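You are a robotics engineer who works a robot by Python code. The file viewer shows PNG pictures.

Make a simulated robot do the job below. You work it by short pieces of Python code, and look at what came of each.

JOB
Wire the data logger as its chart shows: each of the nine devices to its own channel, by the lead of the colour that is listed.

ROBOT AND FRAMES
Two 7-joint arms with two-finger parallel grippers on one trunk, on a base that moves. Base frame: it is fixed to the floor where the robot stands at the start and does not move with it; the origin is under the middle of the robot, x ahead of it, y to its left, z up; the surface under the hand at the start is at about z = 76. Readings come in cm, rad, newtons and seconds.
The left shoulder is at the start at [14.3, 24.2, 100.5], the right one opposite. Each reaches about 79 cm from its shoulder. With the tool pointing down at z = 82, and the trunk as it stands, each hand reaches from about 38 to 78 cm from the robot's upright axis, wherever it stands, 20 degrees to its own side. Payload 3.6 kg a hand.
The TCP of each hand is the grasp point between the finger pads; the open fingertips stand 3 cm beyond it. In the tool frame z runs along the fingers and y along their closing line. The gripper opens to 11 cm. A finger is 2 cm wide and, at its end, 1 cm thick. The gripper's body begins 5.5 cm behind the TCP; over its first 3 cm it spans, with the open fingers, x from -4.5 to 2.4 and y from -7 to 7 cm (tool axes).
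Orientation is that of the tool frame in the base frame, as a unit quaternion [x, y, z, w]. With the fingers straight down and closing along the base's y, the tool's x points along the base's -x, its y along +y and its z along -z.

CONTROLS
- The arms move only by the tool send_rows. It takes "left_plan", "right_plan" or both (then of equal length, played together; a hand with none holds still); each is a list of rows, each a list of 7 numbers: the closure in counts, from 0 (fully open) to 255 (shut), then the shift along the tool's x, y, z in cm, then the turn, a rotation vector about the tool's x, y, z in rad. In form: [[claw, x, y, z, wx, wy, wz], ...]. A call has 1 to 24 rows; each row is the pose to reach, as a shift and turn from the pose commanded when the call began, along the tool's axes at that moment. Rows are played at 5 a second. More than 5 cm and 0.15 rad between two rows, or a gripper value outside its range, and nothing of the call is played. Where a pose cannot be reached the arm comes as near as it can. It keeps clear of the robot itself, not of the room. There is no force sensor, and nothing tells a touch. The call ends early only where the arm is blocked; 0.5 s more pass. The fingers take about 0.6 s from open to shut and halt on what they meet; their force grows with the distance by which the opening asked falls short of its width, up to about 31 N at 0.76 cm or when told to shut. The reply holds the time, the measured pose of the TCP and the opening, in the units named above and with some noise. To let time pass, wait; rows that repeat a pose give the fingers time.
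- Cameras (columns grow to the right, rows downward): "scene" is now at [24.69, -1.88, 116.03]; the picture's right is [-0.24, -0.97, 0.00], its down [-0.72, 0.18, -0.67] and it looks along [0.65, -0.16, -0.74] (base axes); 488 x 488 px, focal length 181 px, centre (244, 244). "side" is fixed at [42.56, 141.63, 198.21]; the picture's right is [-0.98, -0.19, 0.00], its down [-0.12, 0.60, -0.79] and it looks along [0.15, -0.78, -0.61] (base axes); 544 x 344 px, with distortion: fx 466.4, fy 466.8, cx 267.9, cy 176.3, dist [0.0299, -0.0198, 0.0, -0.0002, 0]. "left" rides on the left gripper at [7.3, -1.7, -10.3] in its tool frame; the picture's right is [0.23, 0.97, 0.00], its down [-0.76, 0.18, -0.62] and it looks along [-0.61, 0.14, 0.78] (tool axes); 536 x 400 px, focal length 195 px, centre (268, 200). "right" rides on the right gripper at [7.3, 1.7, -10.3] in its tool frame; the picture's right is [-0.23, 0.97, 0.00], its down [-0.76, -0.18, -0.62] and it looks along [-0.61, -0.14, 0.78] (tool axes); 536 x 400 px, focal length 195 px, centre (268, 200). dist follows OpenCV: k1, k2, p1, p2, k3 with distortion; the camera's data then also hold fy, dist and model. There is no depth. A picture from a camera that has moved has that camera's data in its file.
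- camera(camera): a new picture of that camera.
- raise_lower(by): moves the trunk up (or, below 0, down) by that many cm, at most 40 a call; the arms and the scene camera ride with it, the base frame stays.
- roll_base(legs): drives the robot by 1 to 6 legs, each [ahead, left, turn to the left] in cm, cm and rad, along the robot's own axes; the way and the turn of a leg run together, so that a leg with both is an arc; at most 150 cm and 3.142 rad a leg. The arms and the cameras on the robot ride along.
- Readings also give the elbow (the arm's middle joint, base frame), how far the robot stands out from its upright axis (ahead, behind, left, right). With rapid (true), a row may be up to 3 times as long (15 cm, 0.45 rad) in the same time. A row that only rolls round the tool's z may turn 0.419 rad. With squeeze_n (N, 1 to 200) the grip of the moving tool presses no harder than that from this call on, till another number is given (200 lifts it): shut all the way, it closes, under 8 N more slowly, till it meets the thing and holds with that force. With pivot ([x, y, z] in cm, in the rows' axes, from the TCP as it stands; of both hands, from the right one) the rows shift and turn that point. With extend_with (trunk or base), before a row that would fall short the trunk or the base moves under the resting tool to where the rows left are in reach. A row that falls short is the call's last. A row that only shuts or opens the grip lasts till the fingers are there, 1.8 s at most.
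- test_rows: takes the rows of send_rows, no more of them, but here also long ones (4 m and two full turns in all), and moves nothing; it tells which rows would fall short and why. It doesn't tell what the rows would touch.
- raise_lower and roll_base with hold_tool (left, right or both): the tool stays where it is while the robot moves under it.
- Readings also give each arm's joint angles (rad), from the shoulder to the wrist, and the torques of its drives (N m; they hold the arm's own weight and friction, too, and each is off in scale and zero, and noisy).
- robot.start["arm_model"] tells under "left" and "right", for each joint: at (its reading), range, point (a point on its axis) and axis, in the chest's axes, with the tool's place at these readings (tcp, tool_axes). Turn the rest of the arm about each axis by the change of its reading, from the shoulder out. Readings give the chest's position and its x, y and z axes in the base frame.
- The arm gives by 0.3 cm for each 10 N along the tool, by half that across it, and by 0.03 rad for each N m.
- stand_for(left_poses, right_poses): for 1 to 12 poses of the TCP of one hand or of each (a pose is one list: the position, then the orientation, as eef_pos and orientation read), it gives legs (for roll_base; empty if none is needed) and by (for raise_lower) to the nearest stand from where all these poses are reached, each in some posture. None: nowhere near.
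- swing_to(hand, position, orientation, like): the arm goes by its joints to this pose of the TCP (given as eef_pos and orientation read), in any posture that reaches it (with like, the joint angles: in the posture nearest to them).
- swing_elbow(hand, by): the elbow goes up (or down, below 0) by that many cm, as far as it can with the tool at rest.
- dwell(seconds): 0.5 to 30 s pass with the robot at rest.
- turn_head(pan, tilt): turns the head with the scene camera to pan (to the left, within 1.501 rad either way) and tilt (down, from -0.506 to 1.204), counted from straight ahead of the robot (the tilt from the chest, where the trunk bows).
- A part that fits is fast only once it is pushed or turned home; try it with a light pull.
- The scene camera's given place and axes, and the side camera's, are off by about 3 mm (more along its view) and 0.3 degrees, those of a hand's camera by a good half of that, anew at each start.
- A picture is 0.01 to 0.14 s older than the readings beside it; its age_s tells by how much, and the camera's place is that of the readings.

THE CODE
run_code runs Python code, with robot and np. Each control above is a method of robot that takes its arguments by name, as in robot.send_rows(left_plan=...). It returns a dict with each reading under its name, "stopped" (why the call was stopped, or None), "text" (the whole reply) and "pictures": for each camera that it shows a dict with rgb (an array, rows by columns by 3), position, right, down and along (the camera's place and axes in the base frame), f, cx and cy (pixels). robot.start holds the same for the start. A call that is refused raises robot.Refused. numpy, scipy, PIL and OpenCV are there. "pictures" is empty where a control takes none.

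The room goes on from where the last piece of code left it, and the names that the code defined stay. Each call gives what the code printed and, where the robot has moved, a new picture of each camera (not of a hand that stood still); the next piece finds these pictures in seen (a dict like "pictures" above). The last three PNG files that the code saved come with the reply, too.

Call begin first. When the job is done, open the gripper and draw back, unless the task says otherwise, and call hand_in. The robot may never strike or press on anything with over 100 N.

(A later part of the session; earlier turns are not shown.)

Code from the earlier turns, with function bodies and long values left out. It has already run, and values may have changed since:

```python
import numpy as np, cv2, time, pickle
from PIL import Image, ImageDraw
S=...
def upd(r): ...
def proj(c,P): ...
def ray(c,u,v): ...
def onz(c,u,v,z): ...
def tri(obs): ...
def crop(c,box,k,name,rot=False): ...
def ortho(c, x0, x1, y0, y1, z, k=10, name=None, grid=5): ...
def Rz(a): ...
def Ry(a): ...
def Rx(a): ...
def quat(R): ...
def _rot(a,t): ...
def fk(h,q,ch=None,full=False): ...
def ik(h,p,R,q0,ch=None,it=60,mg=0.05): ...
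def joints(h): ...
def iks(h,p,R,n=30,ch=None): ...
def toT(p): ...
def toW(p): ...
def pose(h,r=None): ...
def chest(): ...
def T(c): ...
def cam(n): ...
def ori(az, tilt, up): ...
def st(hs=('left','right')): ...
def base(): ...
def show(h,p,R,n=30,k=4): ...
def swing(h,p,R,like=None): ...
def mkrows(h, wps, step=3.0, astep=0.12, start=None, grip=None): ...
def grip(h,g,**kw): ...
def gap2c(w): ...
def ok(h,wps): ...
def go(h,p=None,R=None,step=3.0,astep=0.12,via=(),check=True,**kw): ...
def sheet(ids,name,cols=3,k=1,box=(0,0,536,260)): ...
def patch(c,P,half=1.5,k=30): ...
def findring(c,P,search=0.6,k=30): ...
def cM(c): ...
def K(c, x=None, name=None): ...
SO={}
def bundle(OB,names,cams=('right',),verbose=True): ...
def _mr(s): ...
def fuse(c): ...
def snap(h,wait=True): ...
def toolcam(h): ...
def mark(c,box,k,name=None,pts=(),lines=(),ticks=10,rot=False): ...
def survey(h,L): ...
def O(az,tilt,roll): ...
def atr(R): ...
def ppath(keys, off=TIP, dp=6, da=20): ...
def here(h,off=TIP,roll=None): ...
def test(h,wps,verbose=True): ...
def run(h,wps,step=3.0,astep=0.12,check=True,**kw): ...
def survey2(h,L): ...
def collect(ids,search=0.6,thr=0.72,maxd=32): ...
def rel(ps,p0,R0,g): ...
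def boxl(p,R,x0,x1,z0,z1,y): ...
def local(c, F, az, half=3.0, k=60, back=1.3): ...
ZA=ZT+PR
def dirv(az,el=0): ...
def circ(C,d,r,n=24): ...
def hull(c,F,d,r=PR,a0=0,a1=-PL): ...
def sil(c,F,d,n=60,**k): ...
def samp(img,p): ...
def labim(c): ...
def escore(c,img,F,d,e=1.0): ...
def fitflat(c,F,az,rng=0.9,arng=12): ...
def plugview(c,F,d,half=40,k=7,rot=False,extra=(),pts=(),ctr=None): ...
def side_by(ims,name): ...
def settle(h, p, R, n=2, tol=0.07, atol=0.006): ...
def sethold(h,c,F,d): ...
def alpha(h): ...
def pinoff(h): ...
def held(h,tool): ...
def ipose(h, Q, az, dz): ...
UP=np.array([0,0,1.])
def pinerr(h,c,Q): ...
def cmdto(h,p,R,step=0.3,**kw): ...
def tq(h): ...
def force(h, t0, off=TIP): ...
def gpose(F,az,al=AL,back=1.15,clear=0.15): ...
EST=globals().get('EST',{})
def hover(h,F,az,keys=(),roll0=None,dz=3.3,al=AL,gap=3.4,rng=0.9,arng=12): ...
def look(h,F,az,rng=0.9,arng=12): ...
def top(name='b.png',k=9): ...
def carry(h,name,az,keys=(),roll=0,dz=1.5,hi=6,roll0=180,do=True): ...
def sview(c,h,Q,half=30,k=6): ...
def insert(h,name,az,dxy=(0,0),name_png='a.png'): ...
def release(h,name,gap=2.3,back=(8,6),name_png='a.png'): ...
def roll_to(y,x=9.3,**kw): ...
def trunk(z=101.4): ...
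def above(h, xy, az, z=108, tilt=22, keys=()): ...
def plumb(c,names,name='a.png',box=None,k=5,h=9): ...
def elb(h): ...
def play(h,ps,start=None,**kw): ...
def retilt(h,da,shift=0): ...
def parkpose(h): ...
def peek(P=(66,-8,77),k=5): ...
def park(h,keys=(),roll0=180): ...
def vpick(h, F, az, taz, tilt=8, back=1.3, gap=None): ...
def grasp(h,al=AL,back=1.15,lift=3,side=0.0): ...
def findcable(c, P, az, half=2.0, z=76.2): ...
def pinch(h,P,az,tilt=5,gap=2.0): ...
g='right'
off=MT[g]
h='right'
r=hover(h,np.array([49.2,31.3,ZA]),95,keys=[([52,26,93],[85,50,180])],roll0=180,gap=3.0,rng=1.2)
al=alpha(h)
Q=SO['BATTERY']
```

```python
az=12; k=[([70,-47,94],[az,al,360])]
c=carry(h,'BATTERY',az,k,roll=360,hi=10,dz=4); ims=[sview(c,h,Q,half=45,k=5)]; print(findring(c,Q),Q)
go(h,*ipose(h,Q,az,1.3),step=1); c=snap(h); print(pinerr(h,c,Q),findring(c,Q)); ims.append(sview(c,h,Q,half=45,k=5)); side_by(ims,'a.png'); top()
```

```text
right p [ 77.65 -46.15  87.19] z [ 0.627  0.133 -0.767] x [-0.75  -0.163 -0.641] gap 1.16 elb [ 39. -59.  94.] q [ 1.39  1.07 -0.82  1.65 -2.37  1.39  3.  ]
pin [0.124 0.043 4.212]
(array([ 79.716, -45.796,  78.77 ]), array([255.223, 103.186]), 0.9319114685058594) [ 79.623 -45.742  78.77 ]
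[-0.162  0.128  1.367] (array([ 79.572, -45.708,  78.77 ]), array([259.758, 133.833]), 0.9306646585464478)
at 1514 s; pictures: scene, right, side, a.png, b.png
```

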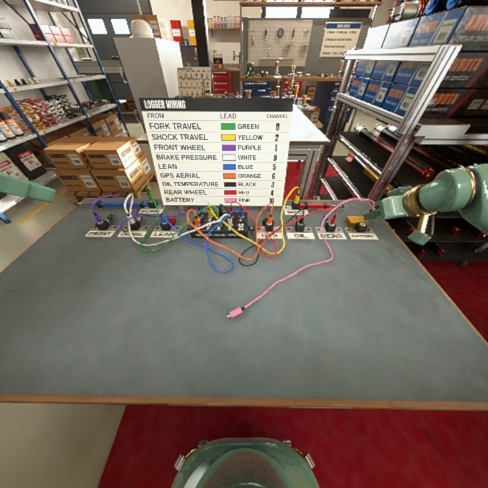

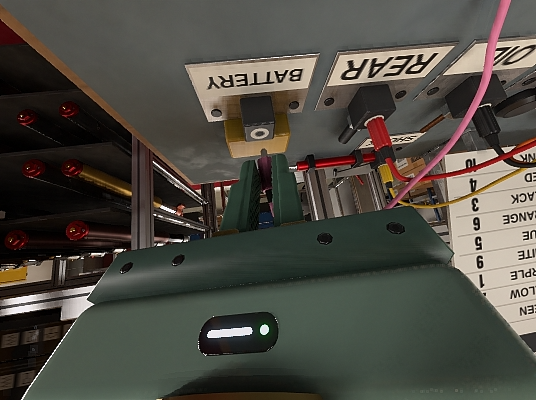

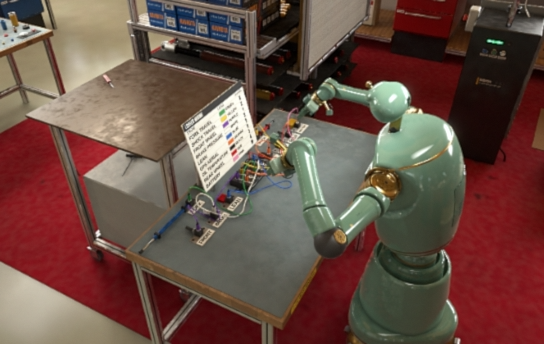

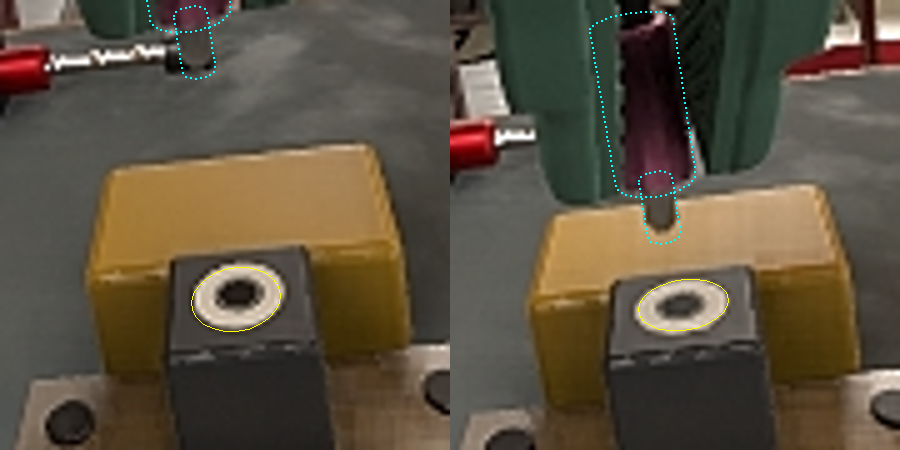

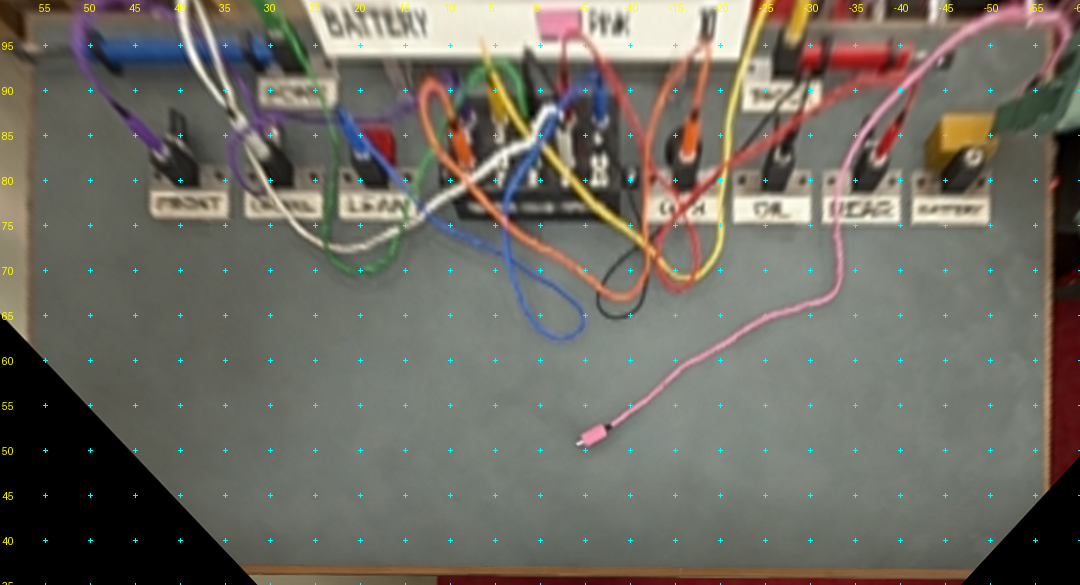

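```python
st([h])
if toT(S['last']['right_elbow'])[2]<94:
    upd(robot.swing_elbow(hand='right',by=3)); st([h])
retilt(h,0,-0.05)
print(ok(h,[ipose(h,Q,az,0),ipose(h,Q,az,-2.2)]))
if insert(h,'BATTERY',az): release(h,'BATTERY',gap=2.6,back=(3,10))
top(); st([h])
```

```text
right p [ 77.47 -46.1   84.41] z [ 0.622  0.133 -0.771] x [-0.755 -0.159 -0.636] gap 1.16 elb [ 39. -58.  92.] q [ 1.31  1.07 -0.79  1.66 -2.39  1.35  3.02]
right p [ 77.48 -46.1   84.39] z [ 0.622  0.133 -0.771] x [-0.755 -0.159 -0.636] gap 1.16 elb [ 39. -58.  92.] q [ 1.31  1.07 -0.79  1.66 -2.39  1.35  3.02]
True
above [-0.01   0.073  0.653] ring (array([0.044, 0.002, 0.   ]), 0.94)
   0.0 [-0.076  0.079 -0.052] [ 1.3  0.6 -0.8]
   -0.4 [-0.045 -0.007 -0.248] [ 0.4 -1.4  3.1]
   -0.8 [-0.067  0.032 -0.453] [2.1 0.2 7.6]
   -1.2 [-0.031 -0.091 -0.79 ] [-0.5  0.1  8.8]
   -1.6 [-0.027 -0.049 -0.949] [ 2.  -1.5 11.2]
   -1.9 [-0.022 -0.084 -1.013] [ 2.  -1.5 15.1]
pull [-0.08  -0.086 -0.985] [-0.2  1.1 -4.3]
push [-0.112 -0.026 -0.965] [ 2.  -1.2  9.9]
seated
right p [ 72.67 -47.36  94.25] z [ 0.625  0.134 -0.769] x [-0.752 -0.16  -0.64 ] gap 2.56 elb [ 37. -60.  96.] q [ 1.41  1.18 -0.66  1.8  -2.36  1.63  2.94]
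at 1537 s; pictures: scene, right, side, a.png, b.png
```

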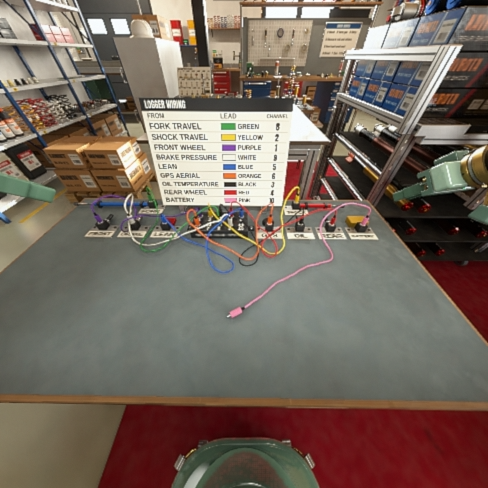

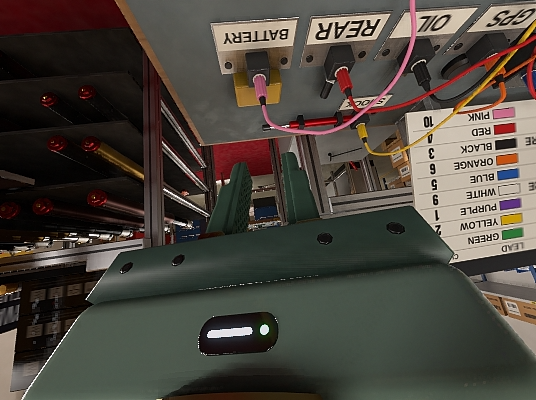

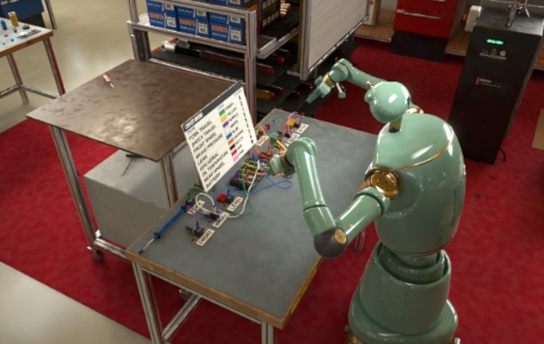

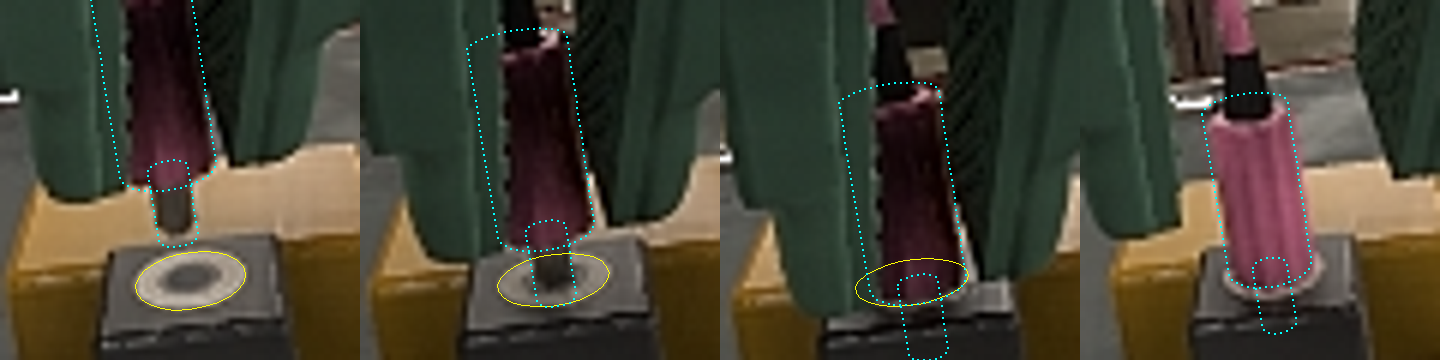

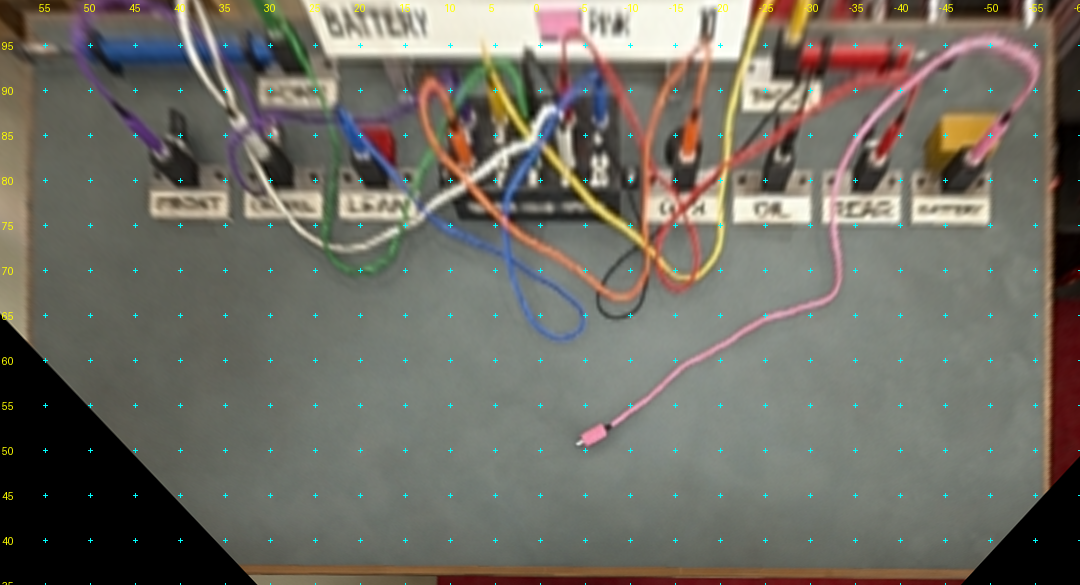

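```python
run(h,ppath([here(h,roll=360),([69,-46,100],[15,42,360]),([66,-42,102],[25,42,180])])); park(h)
roll_to(0,x=3); trunk(); st()
r=hover(h,np.array([51.1,-4.9,ZA]),117,keys=[([55,-16,97],[80,48,180]),([53,-8,90],[110,50,180])],roll0=180,gap=3.0,rng=1.2); print(r if r is None else EST[h])
```

```text
base (array([2.826, 0.026]), np.float64(0.5582521929285242))
chest [ 15.216   0.106 101.63 ]
left p [ 50.82  31.37 103.87] z [ 0.609 -0.277 -0.744] x [ 0.675 -0.311  0.669] gap 2.15 elb [ 22.  55. 103.] q [ 2.3   1.47 -1.28  2.27 -1.89  1.64 -0.06]
right p [ 50.85 -31.18 102.95] z [ 0.605  0.285 -0.743] x [0.675 0.312 0.669] gap 2.56 elb [ 23. -55. 102.] q [ 1.76  1.48 -0.74  2.3  -1.95  1.69 -0.06]
plug [50.791 -4.419 76.65 ] az 119.1 score 5.19
right p [52.76 -7.89 82.55] z [-0.344  0.681 -0.646] x [-0.288  0.579  0.763] gap 3.03 elb [ 40. -42.  90.] q [ 1.44  0.71 -1.12  1.77 -1.61  1.6  -1.58]
(array([50.791, -4.419, 76.65 ]), np.float64(119.05741677745824))
at 1559 s; pictures: scene, right, left, side, a.png
```

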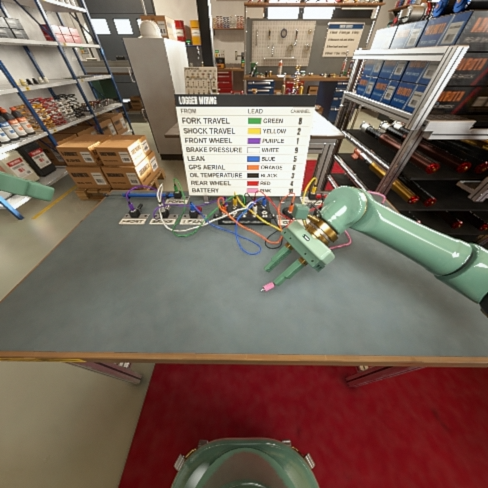

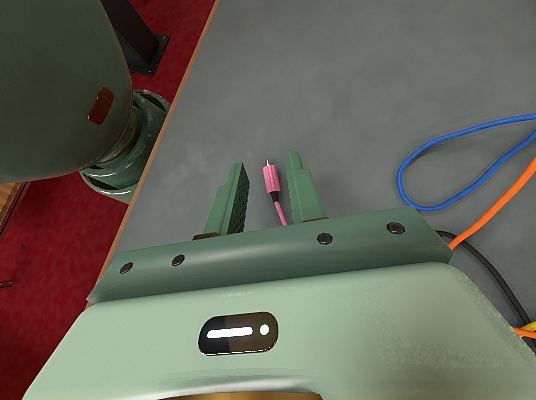

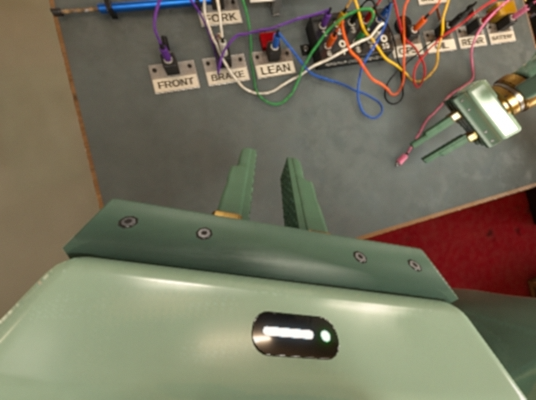

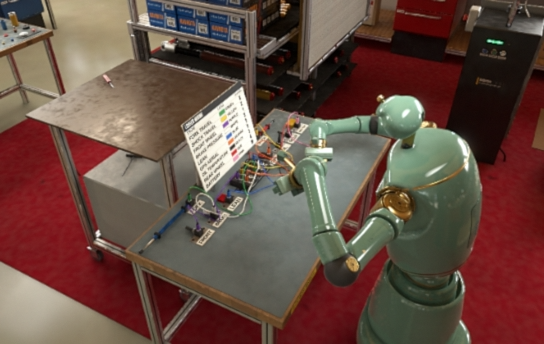

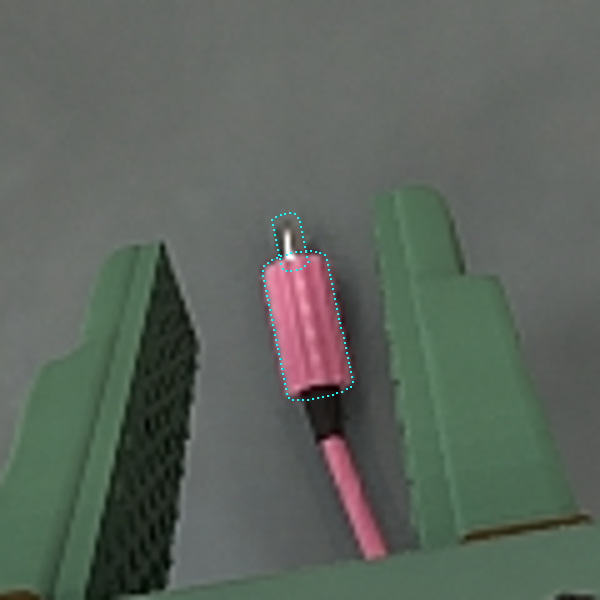

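```python
upd(robot.swing_elbow(hand='right',by=8)); st([h]); grasp(h)
run(h,ppath([here(h,roll=180),([55,-10,87],[100,50,180]),([58,-15,94],[55,50,180])]),step=2); roll_to(4); trunk(); st([h]); al=alpha(h); Q=SO['10']
for az in (0,10,20,30):
    k=[([67,-13,96],[30,48,180]),([69,-11,96],[az,al,0])]
    print(az,carry(h,'10',az,k,roll=0,hi=12,do=False))
top()
```

```text
right p [52.77 -7.89 82.52] z [-0.344  0.681 -0.646] x [-0.288  0.579  0.763] gap 3.03 elb [ 42. -44.  98.] q [ 1.81  0.77 -1.63  1.76 -1.2   1.28 -1.64]
refit [-0.001  0.01   0.   ] -0.6 4.88
f [-0.4 -0.7 -0.2]
down [-0.028 -0.089 -0.085] f [-0.4  0.7 -0.5]
last fit [-0.003 -0.145  0.   ]
gap 1.16
hold [0.606 0.    3.999] alpha 40.1
base (array([8.882, 4.129]), np.float64(0.32906907487619463))
chest [ 21.783   4.024 101.51 ]
right p [ 63.06 -12.78  95.99] z [ 0.441  0.632 -0.637] x [0.362 0.525 0.771] gap 1.16 elb [ 38. -48. 104.] q [ 2.19  1.19 -1.61  2.22 -1.7   0.94 -0.14]
0 True
10 True
20 True
30 True
at 1573 s; pictures: scene, right, left, side, a.png, b.png
```

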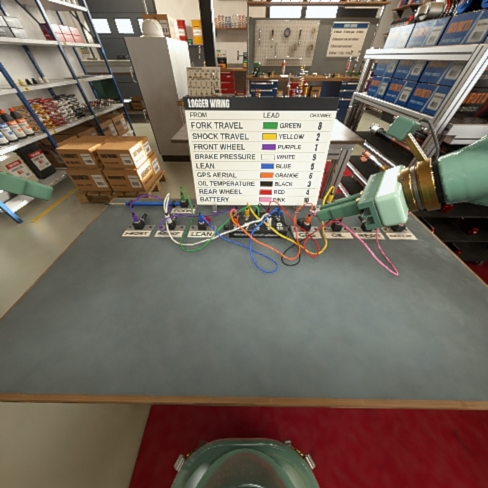

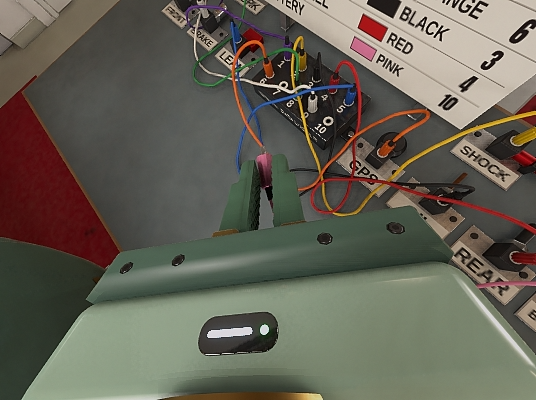

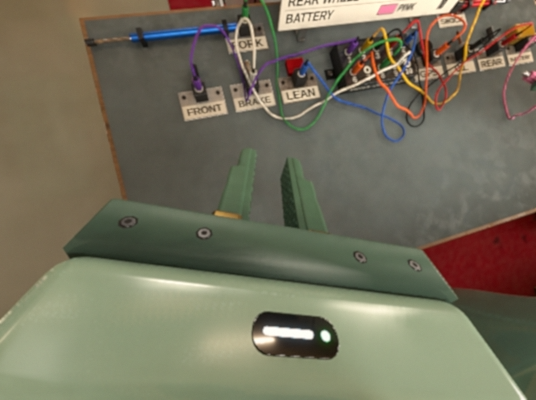

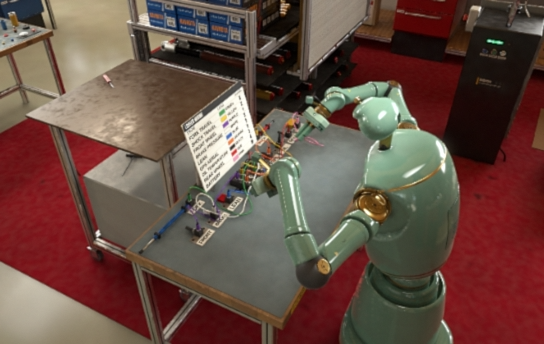

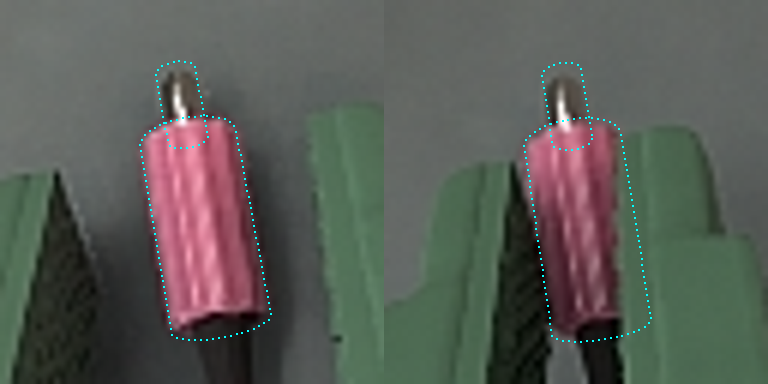

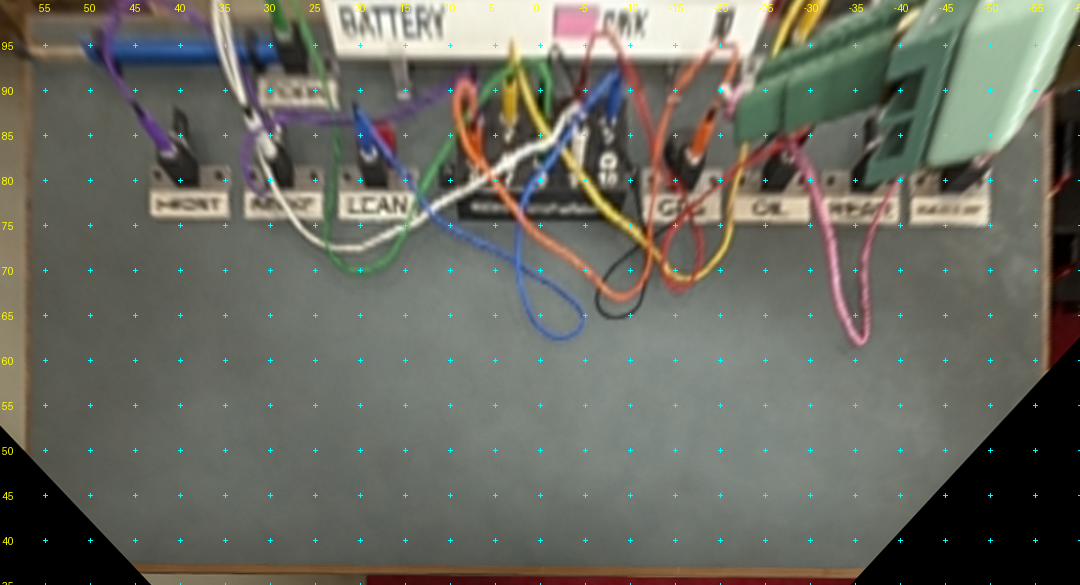

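```python
retilt(h,0,-0.06); az=5; off=pinoff(h); a=[az,al,0]
run(h,ppath([here(h,off,180),([67,-13,96],[30,48,180]),([69,-11,96],a),([75,-7,92],a),(Q+[-0.8,0.1,9],a)],off),step=2,astep=0.1)
ims=[]; t0=tq(h)
for dx,dz in ((-0.8,5),(-0.8,2.5)):
    go(h,*ipose(h,Q+[dx,0.1,0],az,dz),step=0.8); c=snap(h); print(pinerr(h,c,Q),force(h,t0).round(1),findring(c,Q)); ims.append(sview(c,h,Q,half=60,k=5))
side_by(ims,'a.png'); top(); st([h])
```

```text
[-0.719  0.128  5.106] [0.7 0.1 0.2] (array([78.324, -6.518, 79.39 ]), array([254.441,  98.346]), 0.9321482181549072)
[-0.909  0.08   2.468] [ 1.7  0.  -0.3] (array([78.258, -6.482, 79.39 ]), array([259.661, 124.704]), 0.8919466733932495)
right p [75.33 -6.69 86.23] z [ 0.644  0.059 -0.763] x [-0.76  -0.065 -0.647] gap 1.16 elb [ 51. -33. 109.] q [ 2.29  0.5  -2.05  1.83 -2.4   1.2  -1.99]
at 1590 s; pictures: scene, right, side, a.png, b.png
```

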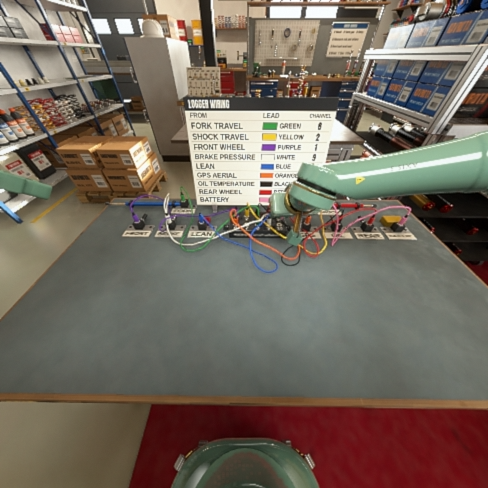

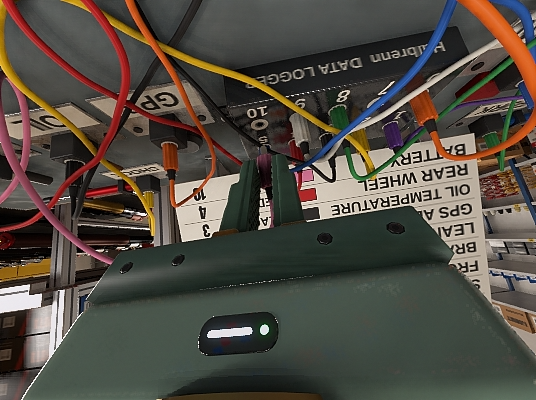

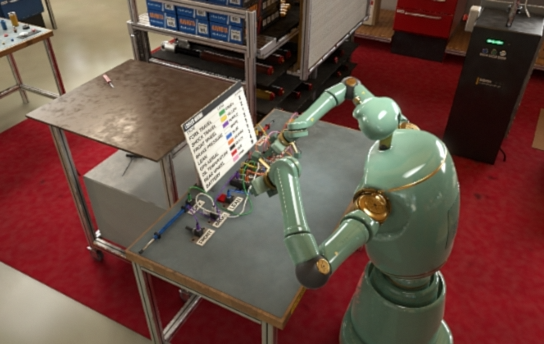

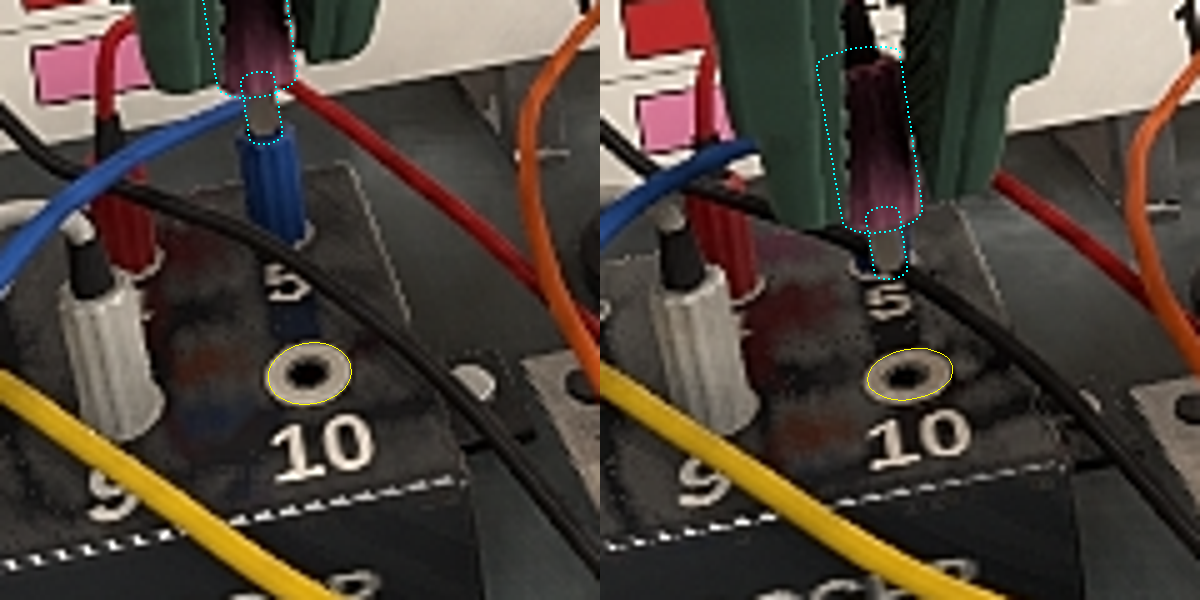

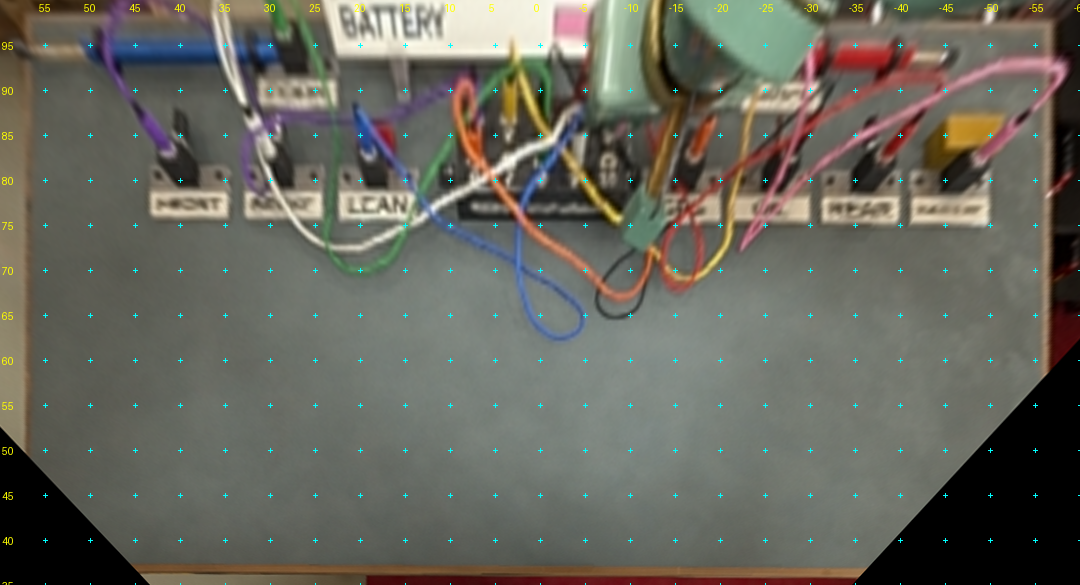

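```python
ims=[]
for dx,dz in ((-0.8,0.7),(0,0.7)):
    go(h,*ipose(h,Q+[dx,0.05,0],az,dz),step=0.5); c=snap(h); print(pinerr(h,c,Q),force(h,t0).round(1),findring(c,Q)); ims.append(sview(c,h,Q,half=50,k=6))
side_by(ims,'a.png')
```

```text
[-0.73  -0.025  0.83 ] [ 2.6  0.5 -1.3] (array([78.331, -6.552, 79.39 ]), array([262.618, 140.899]), 0.8094553351402283)
[-0.073  0.097  0.654] [ 2.4  0.3 -1.3] (array([78.362, -6.568, 79.39 ]), array([260.48 , 139.422]), 0.7911356687545776)
at 1594 s; pictures: scene, right, side, a.png
```

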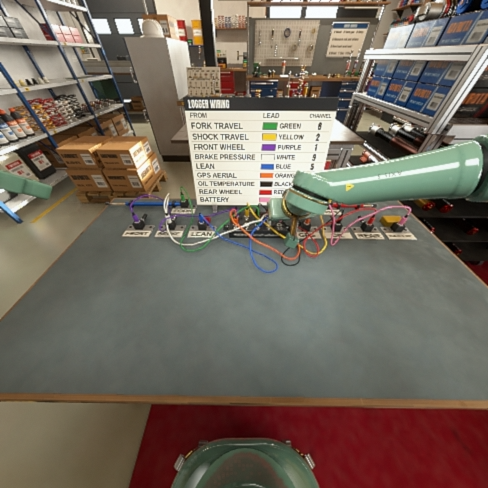

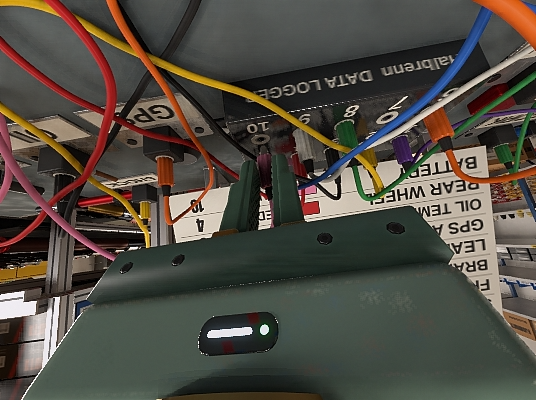

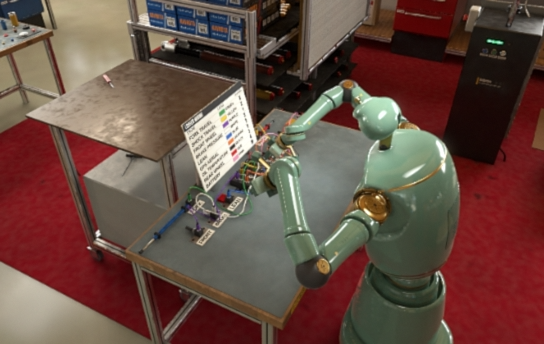

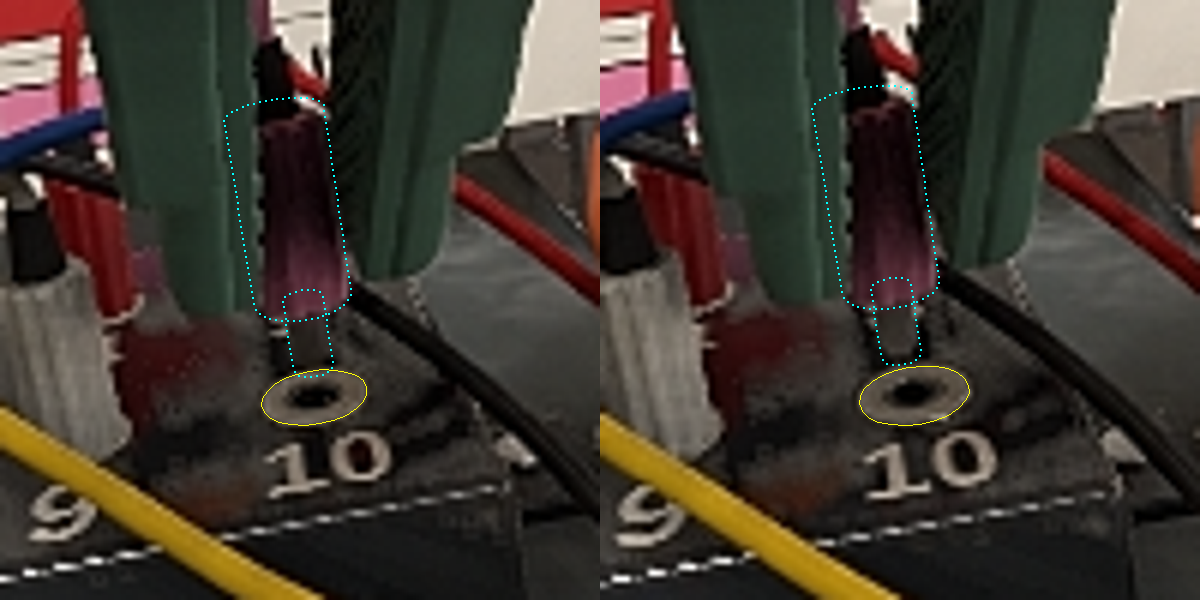

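```python
good=insert(h,'10',az,dxy=(-0.03,0.02))
```

```text
above [-0.022 -0.064  0.601] ring (array([-0.013, -0.02 ,  0.   ]), 0.75)
   0.0 [-0.069 -0.012  0.105] [-0.2  0.9 -0.3]
   -0.4 [ 0.044  0.059 -0.21 ] [1.  0.1 3.5]
   -0.8 [ 0.037 -0.011 -0.419] [ 1.9 -0.3  7. ]
   -1.2 [ 0.073 -0.049 -0.577] [ 1.1  0.  11.7]
   -1.6 [ 0.027  0.06  -0.956] [ 0.8 -1.  13.1]
   -1.9 [ 0.052  0.08  -0.956] [-1.3 -2.  18. ]
pull [ 0.037 -0.081 -0.971] [-2.8  0.6 -6.6]
push [ 0.023 -0.065 -0.948] [-0.6  0.3  9.9]
seated
at 1608 s; pictures: scene, right, side, a.png
```

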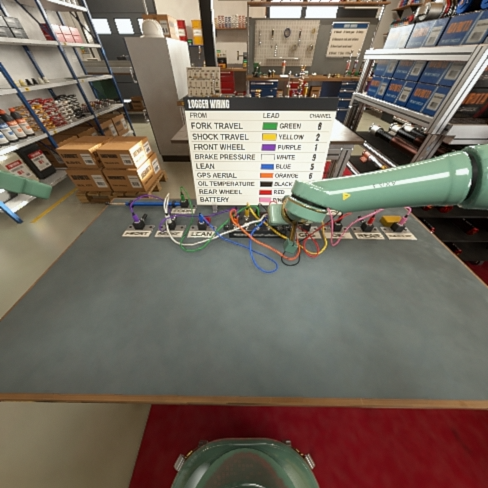

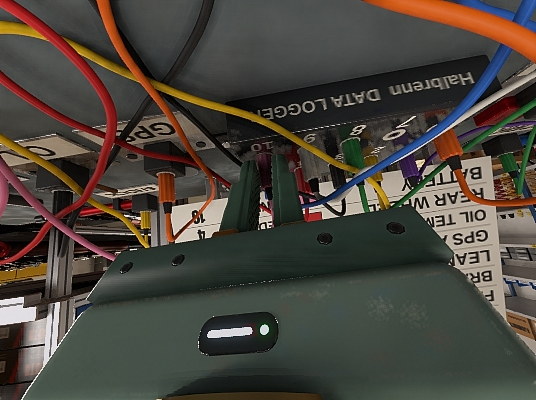

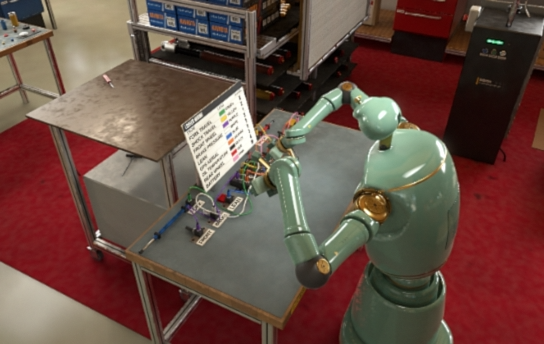

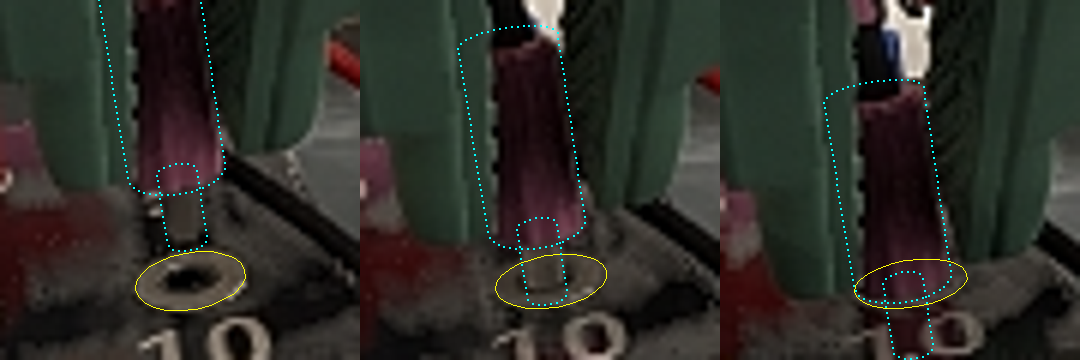

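```python
release(h,'10',gap=2.2,back=(4,10)); top()
```

```text
at 1613 s; pictures: scene, right, side, a.png, b.png
```

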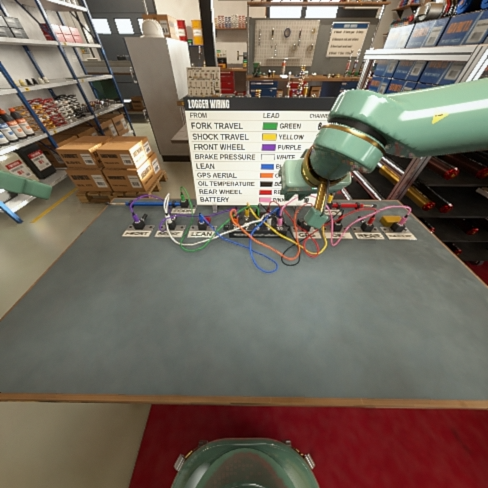

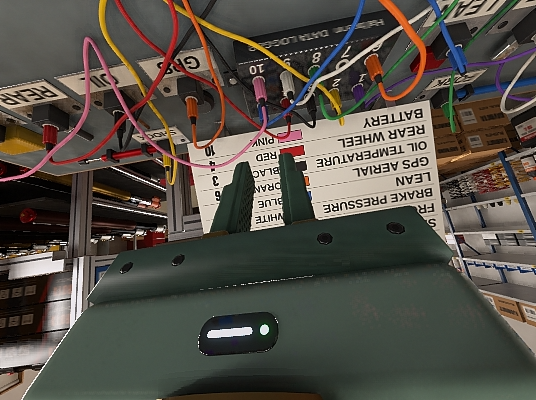

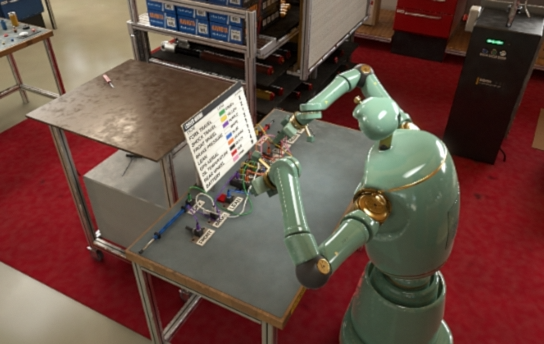

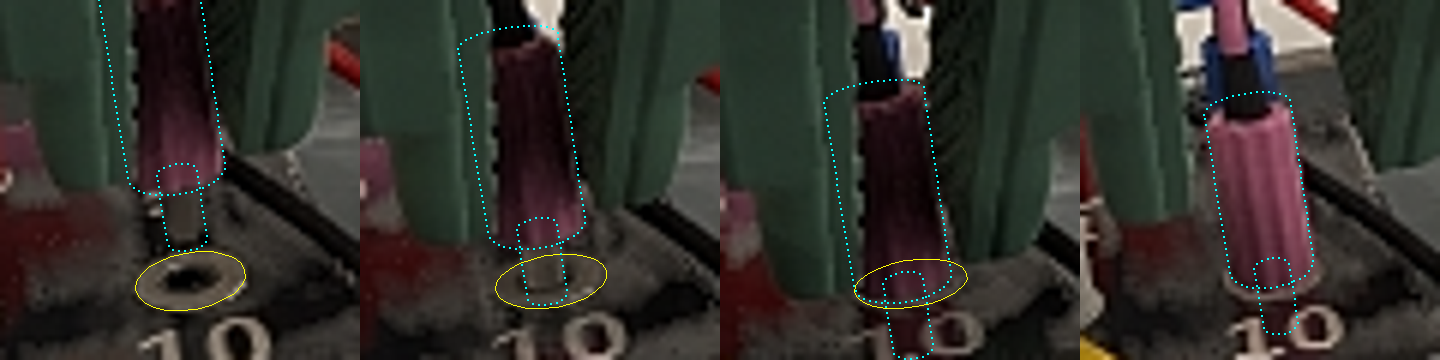

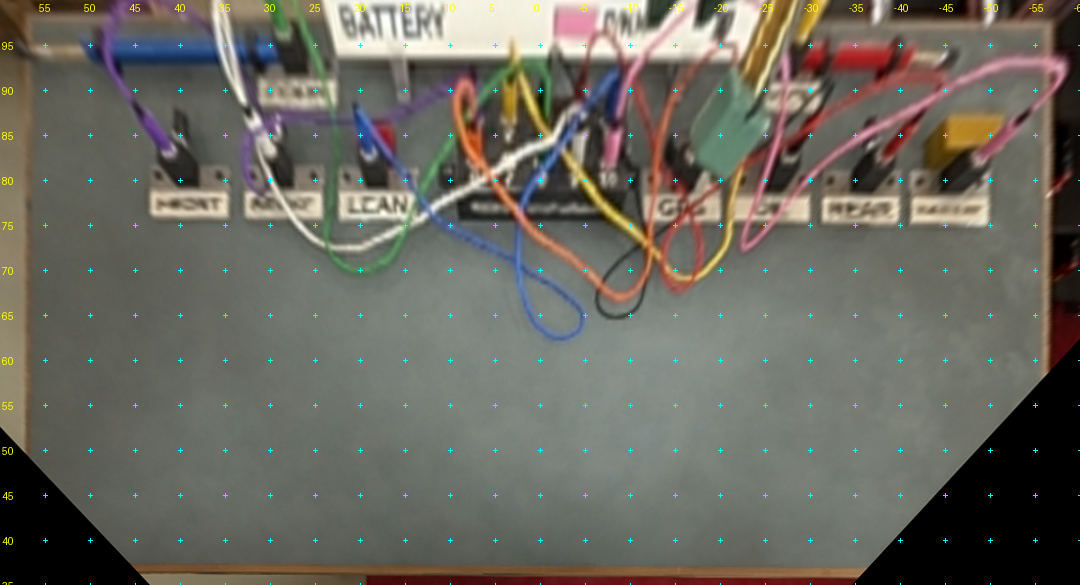

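```python
def seatview(c,n,half=20,k=7):
    Q=SO[n]; im=plugview(c,Q,-UP,half=half,k=k,rot=True,ctr=Q+1.3*UP); ImageDraw.Draw(im).text((4,4),n,fill=(255,255,0)); return im
def sheet(rows,name):
    W=max(sum(i.width for i in r) for r in rows); H=sum(r[0].height for r in rows); im=Image.new('RGB',(W,H)); y=0
    for r in rows:
        x=0
        for i in r: im.paste(i,(x,y)); x+=i.width
        y+=r[0].height
    im.save(name)
V={}
run(h,ppath([here(h,roll=0),([70,-7,96],[5,42,0]),([71,2,96],[5,42,0])]),step=2); V[2]=snap(h)
run(h,ppath([here(h,roll=0),([71,-18,96],[0,42,0])]),step=2); V[-18]=snap(h)
run(h,ppath([here(h,roll=0),([71,-34,96],[-10,42,0])]),step=2); V[-34]=snap(h); st([h])
sheet([[seatview(V[2],n) for n in '12345'],[seatview(V[2],n) for n in ('6','7','8','9','10')],[seatview(V[-18],n) for n in '12345']],'a.png')
sheet([[seatview(V[-18],n) for n in ('GPS','OIL','SHOCK','REAR','BATTERY')],[seatview(V[-34],n) for n in ('GPS','OIL','SHOCK','REAR','BATTERY')]],'b.png')
```

```text
right p [ 69.14 -33.71  98.24] z [ 0.655 -0.126 -0.745] x [-0.733  0.133 -0.667] gap 2.18 elb [ 34. -49. 108.] q [ 2.69  1.24 -2.05  2.03 -2.3   1.5  -2.58]
at 1622 s; pictures: scene, right, side, a.png, b.png
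```

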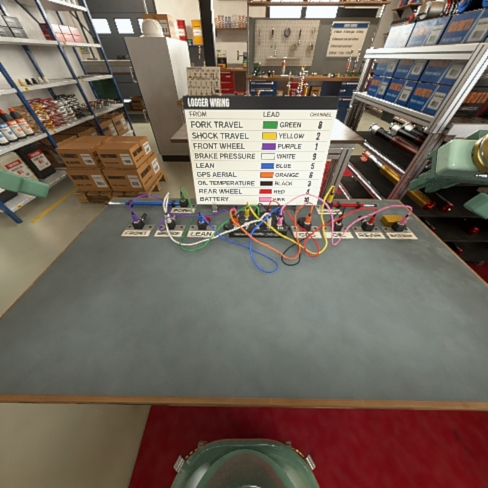

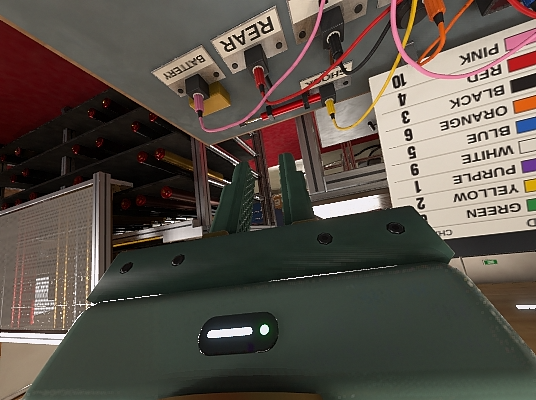

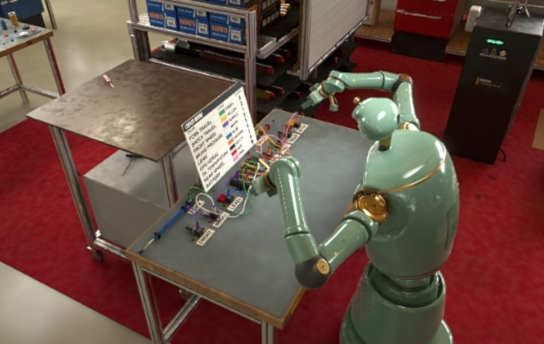

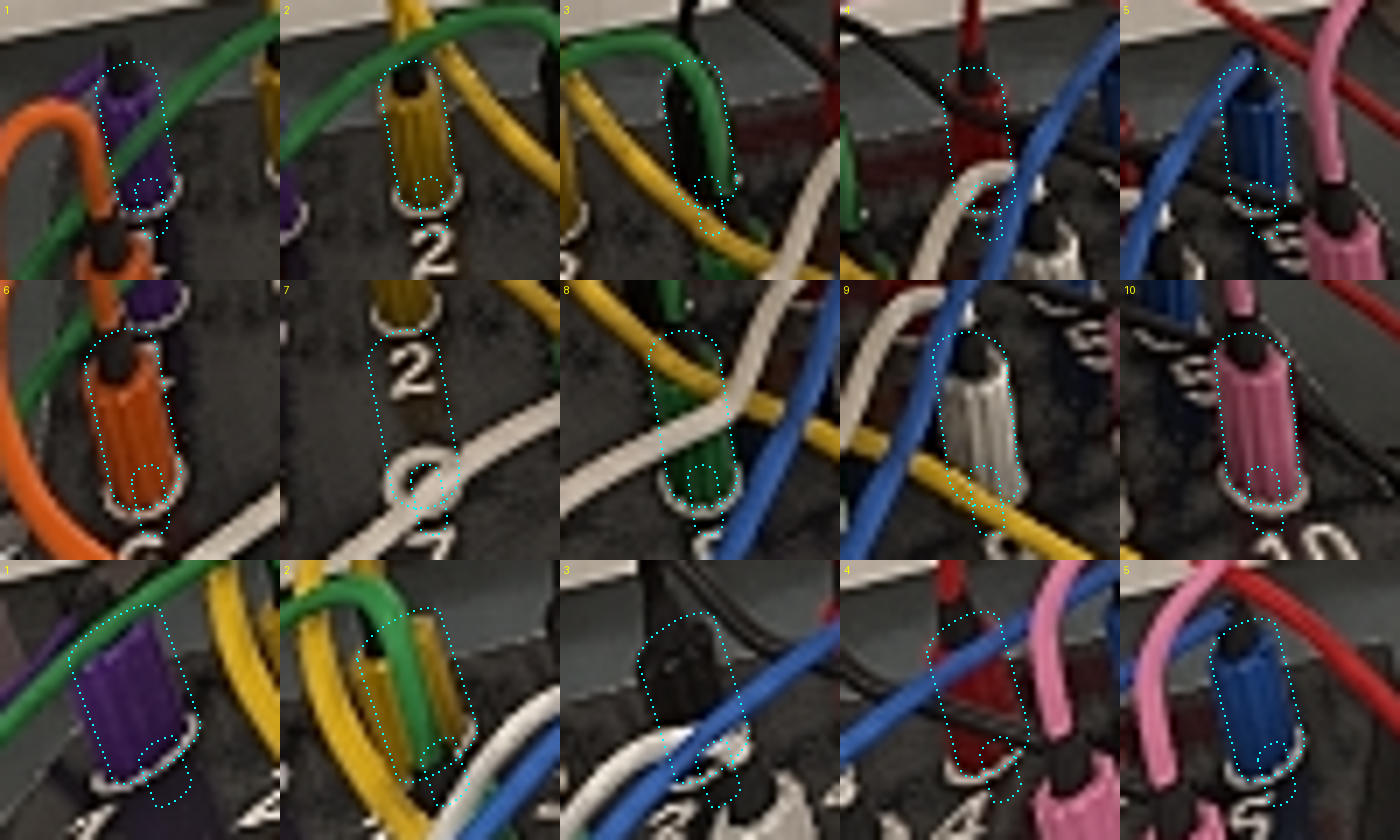

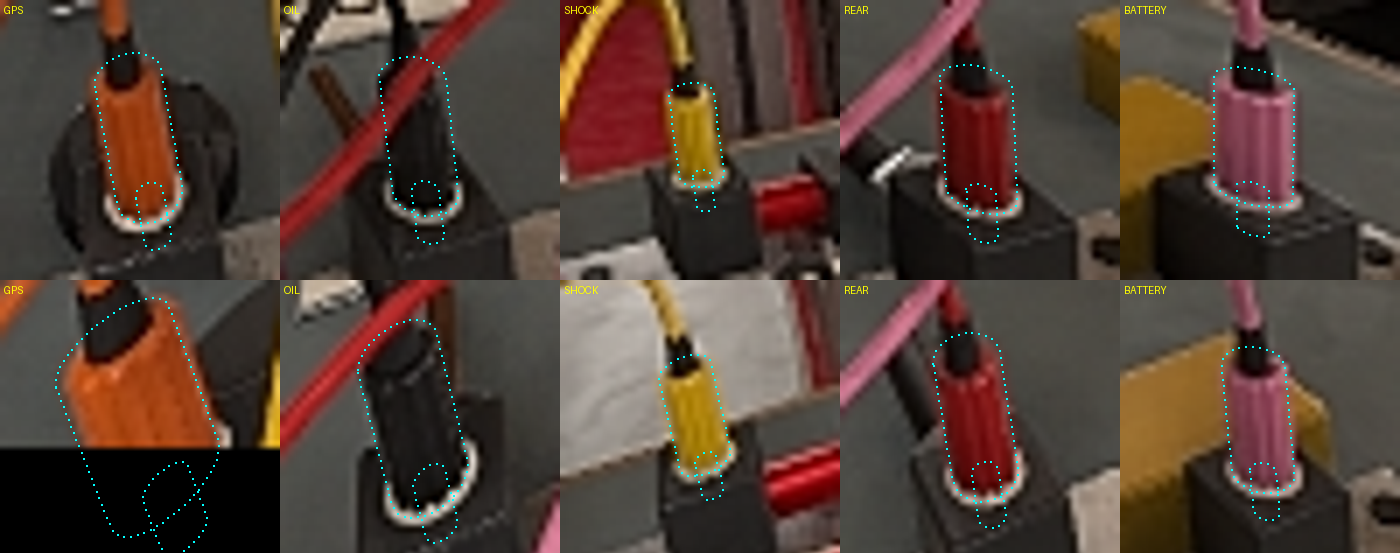

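```python
run(h,ppath([here(h,roll=0),([70,-20,98],[0,42,0]),([70,-8,98],[5,42,0])]),step=2); cc=snap(h)
Image.fromarray(cc['rgb']).rotate(180).resize((1340,1000),Image.BICUBIC).save('c.png')
roll_to(36); trunk()
run(h,ppath([here(h,roll=0),([71,22,96],[5,42,0])]),step=2); V[22]=snap(h)
run(h,ppath([here(h,roll=0),([71,36,96],[10,42,0])]),step=2); V[36]=snap(h); st([h])
sheet([[seatview(V[22],n) for n in ('FRONT','BRAKE','FORK','LEAN','3')],[seatview(V[36],n) for n in ('FRONT','BRAKE','FORK','LEAN','1')]],'a.png')
```

```text
base (array([ 9.653, 35.885]), np.float64(0.21447751585002983))
chest [ 23.059  37.447 101.08 ]
right p [69.1  35.81 98.23] z [ 0.652  0.121 -0.749] x [-0.738 -0.127 -0.663] gap 2.18 elb [ 50.   4. 116.] q [ 2.48  0.36 -1.77  1.91 -2.26  1.5  -2.1 ]
at 1634 s; pictures: scene, right, left, side, c.png, a.png
```

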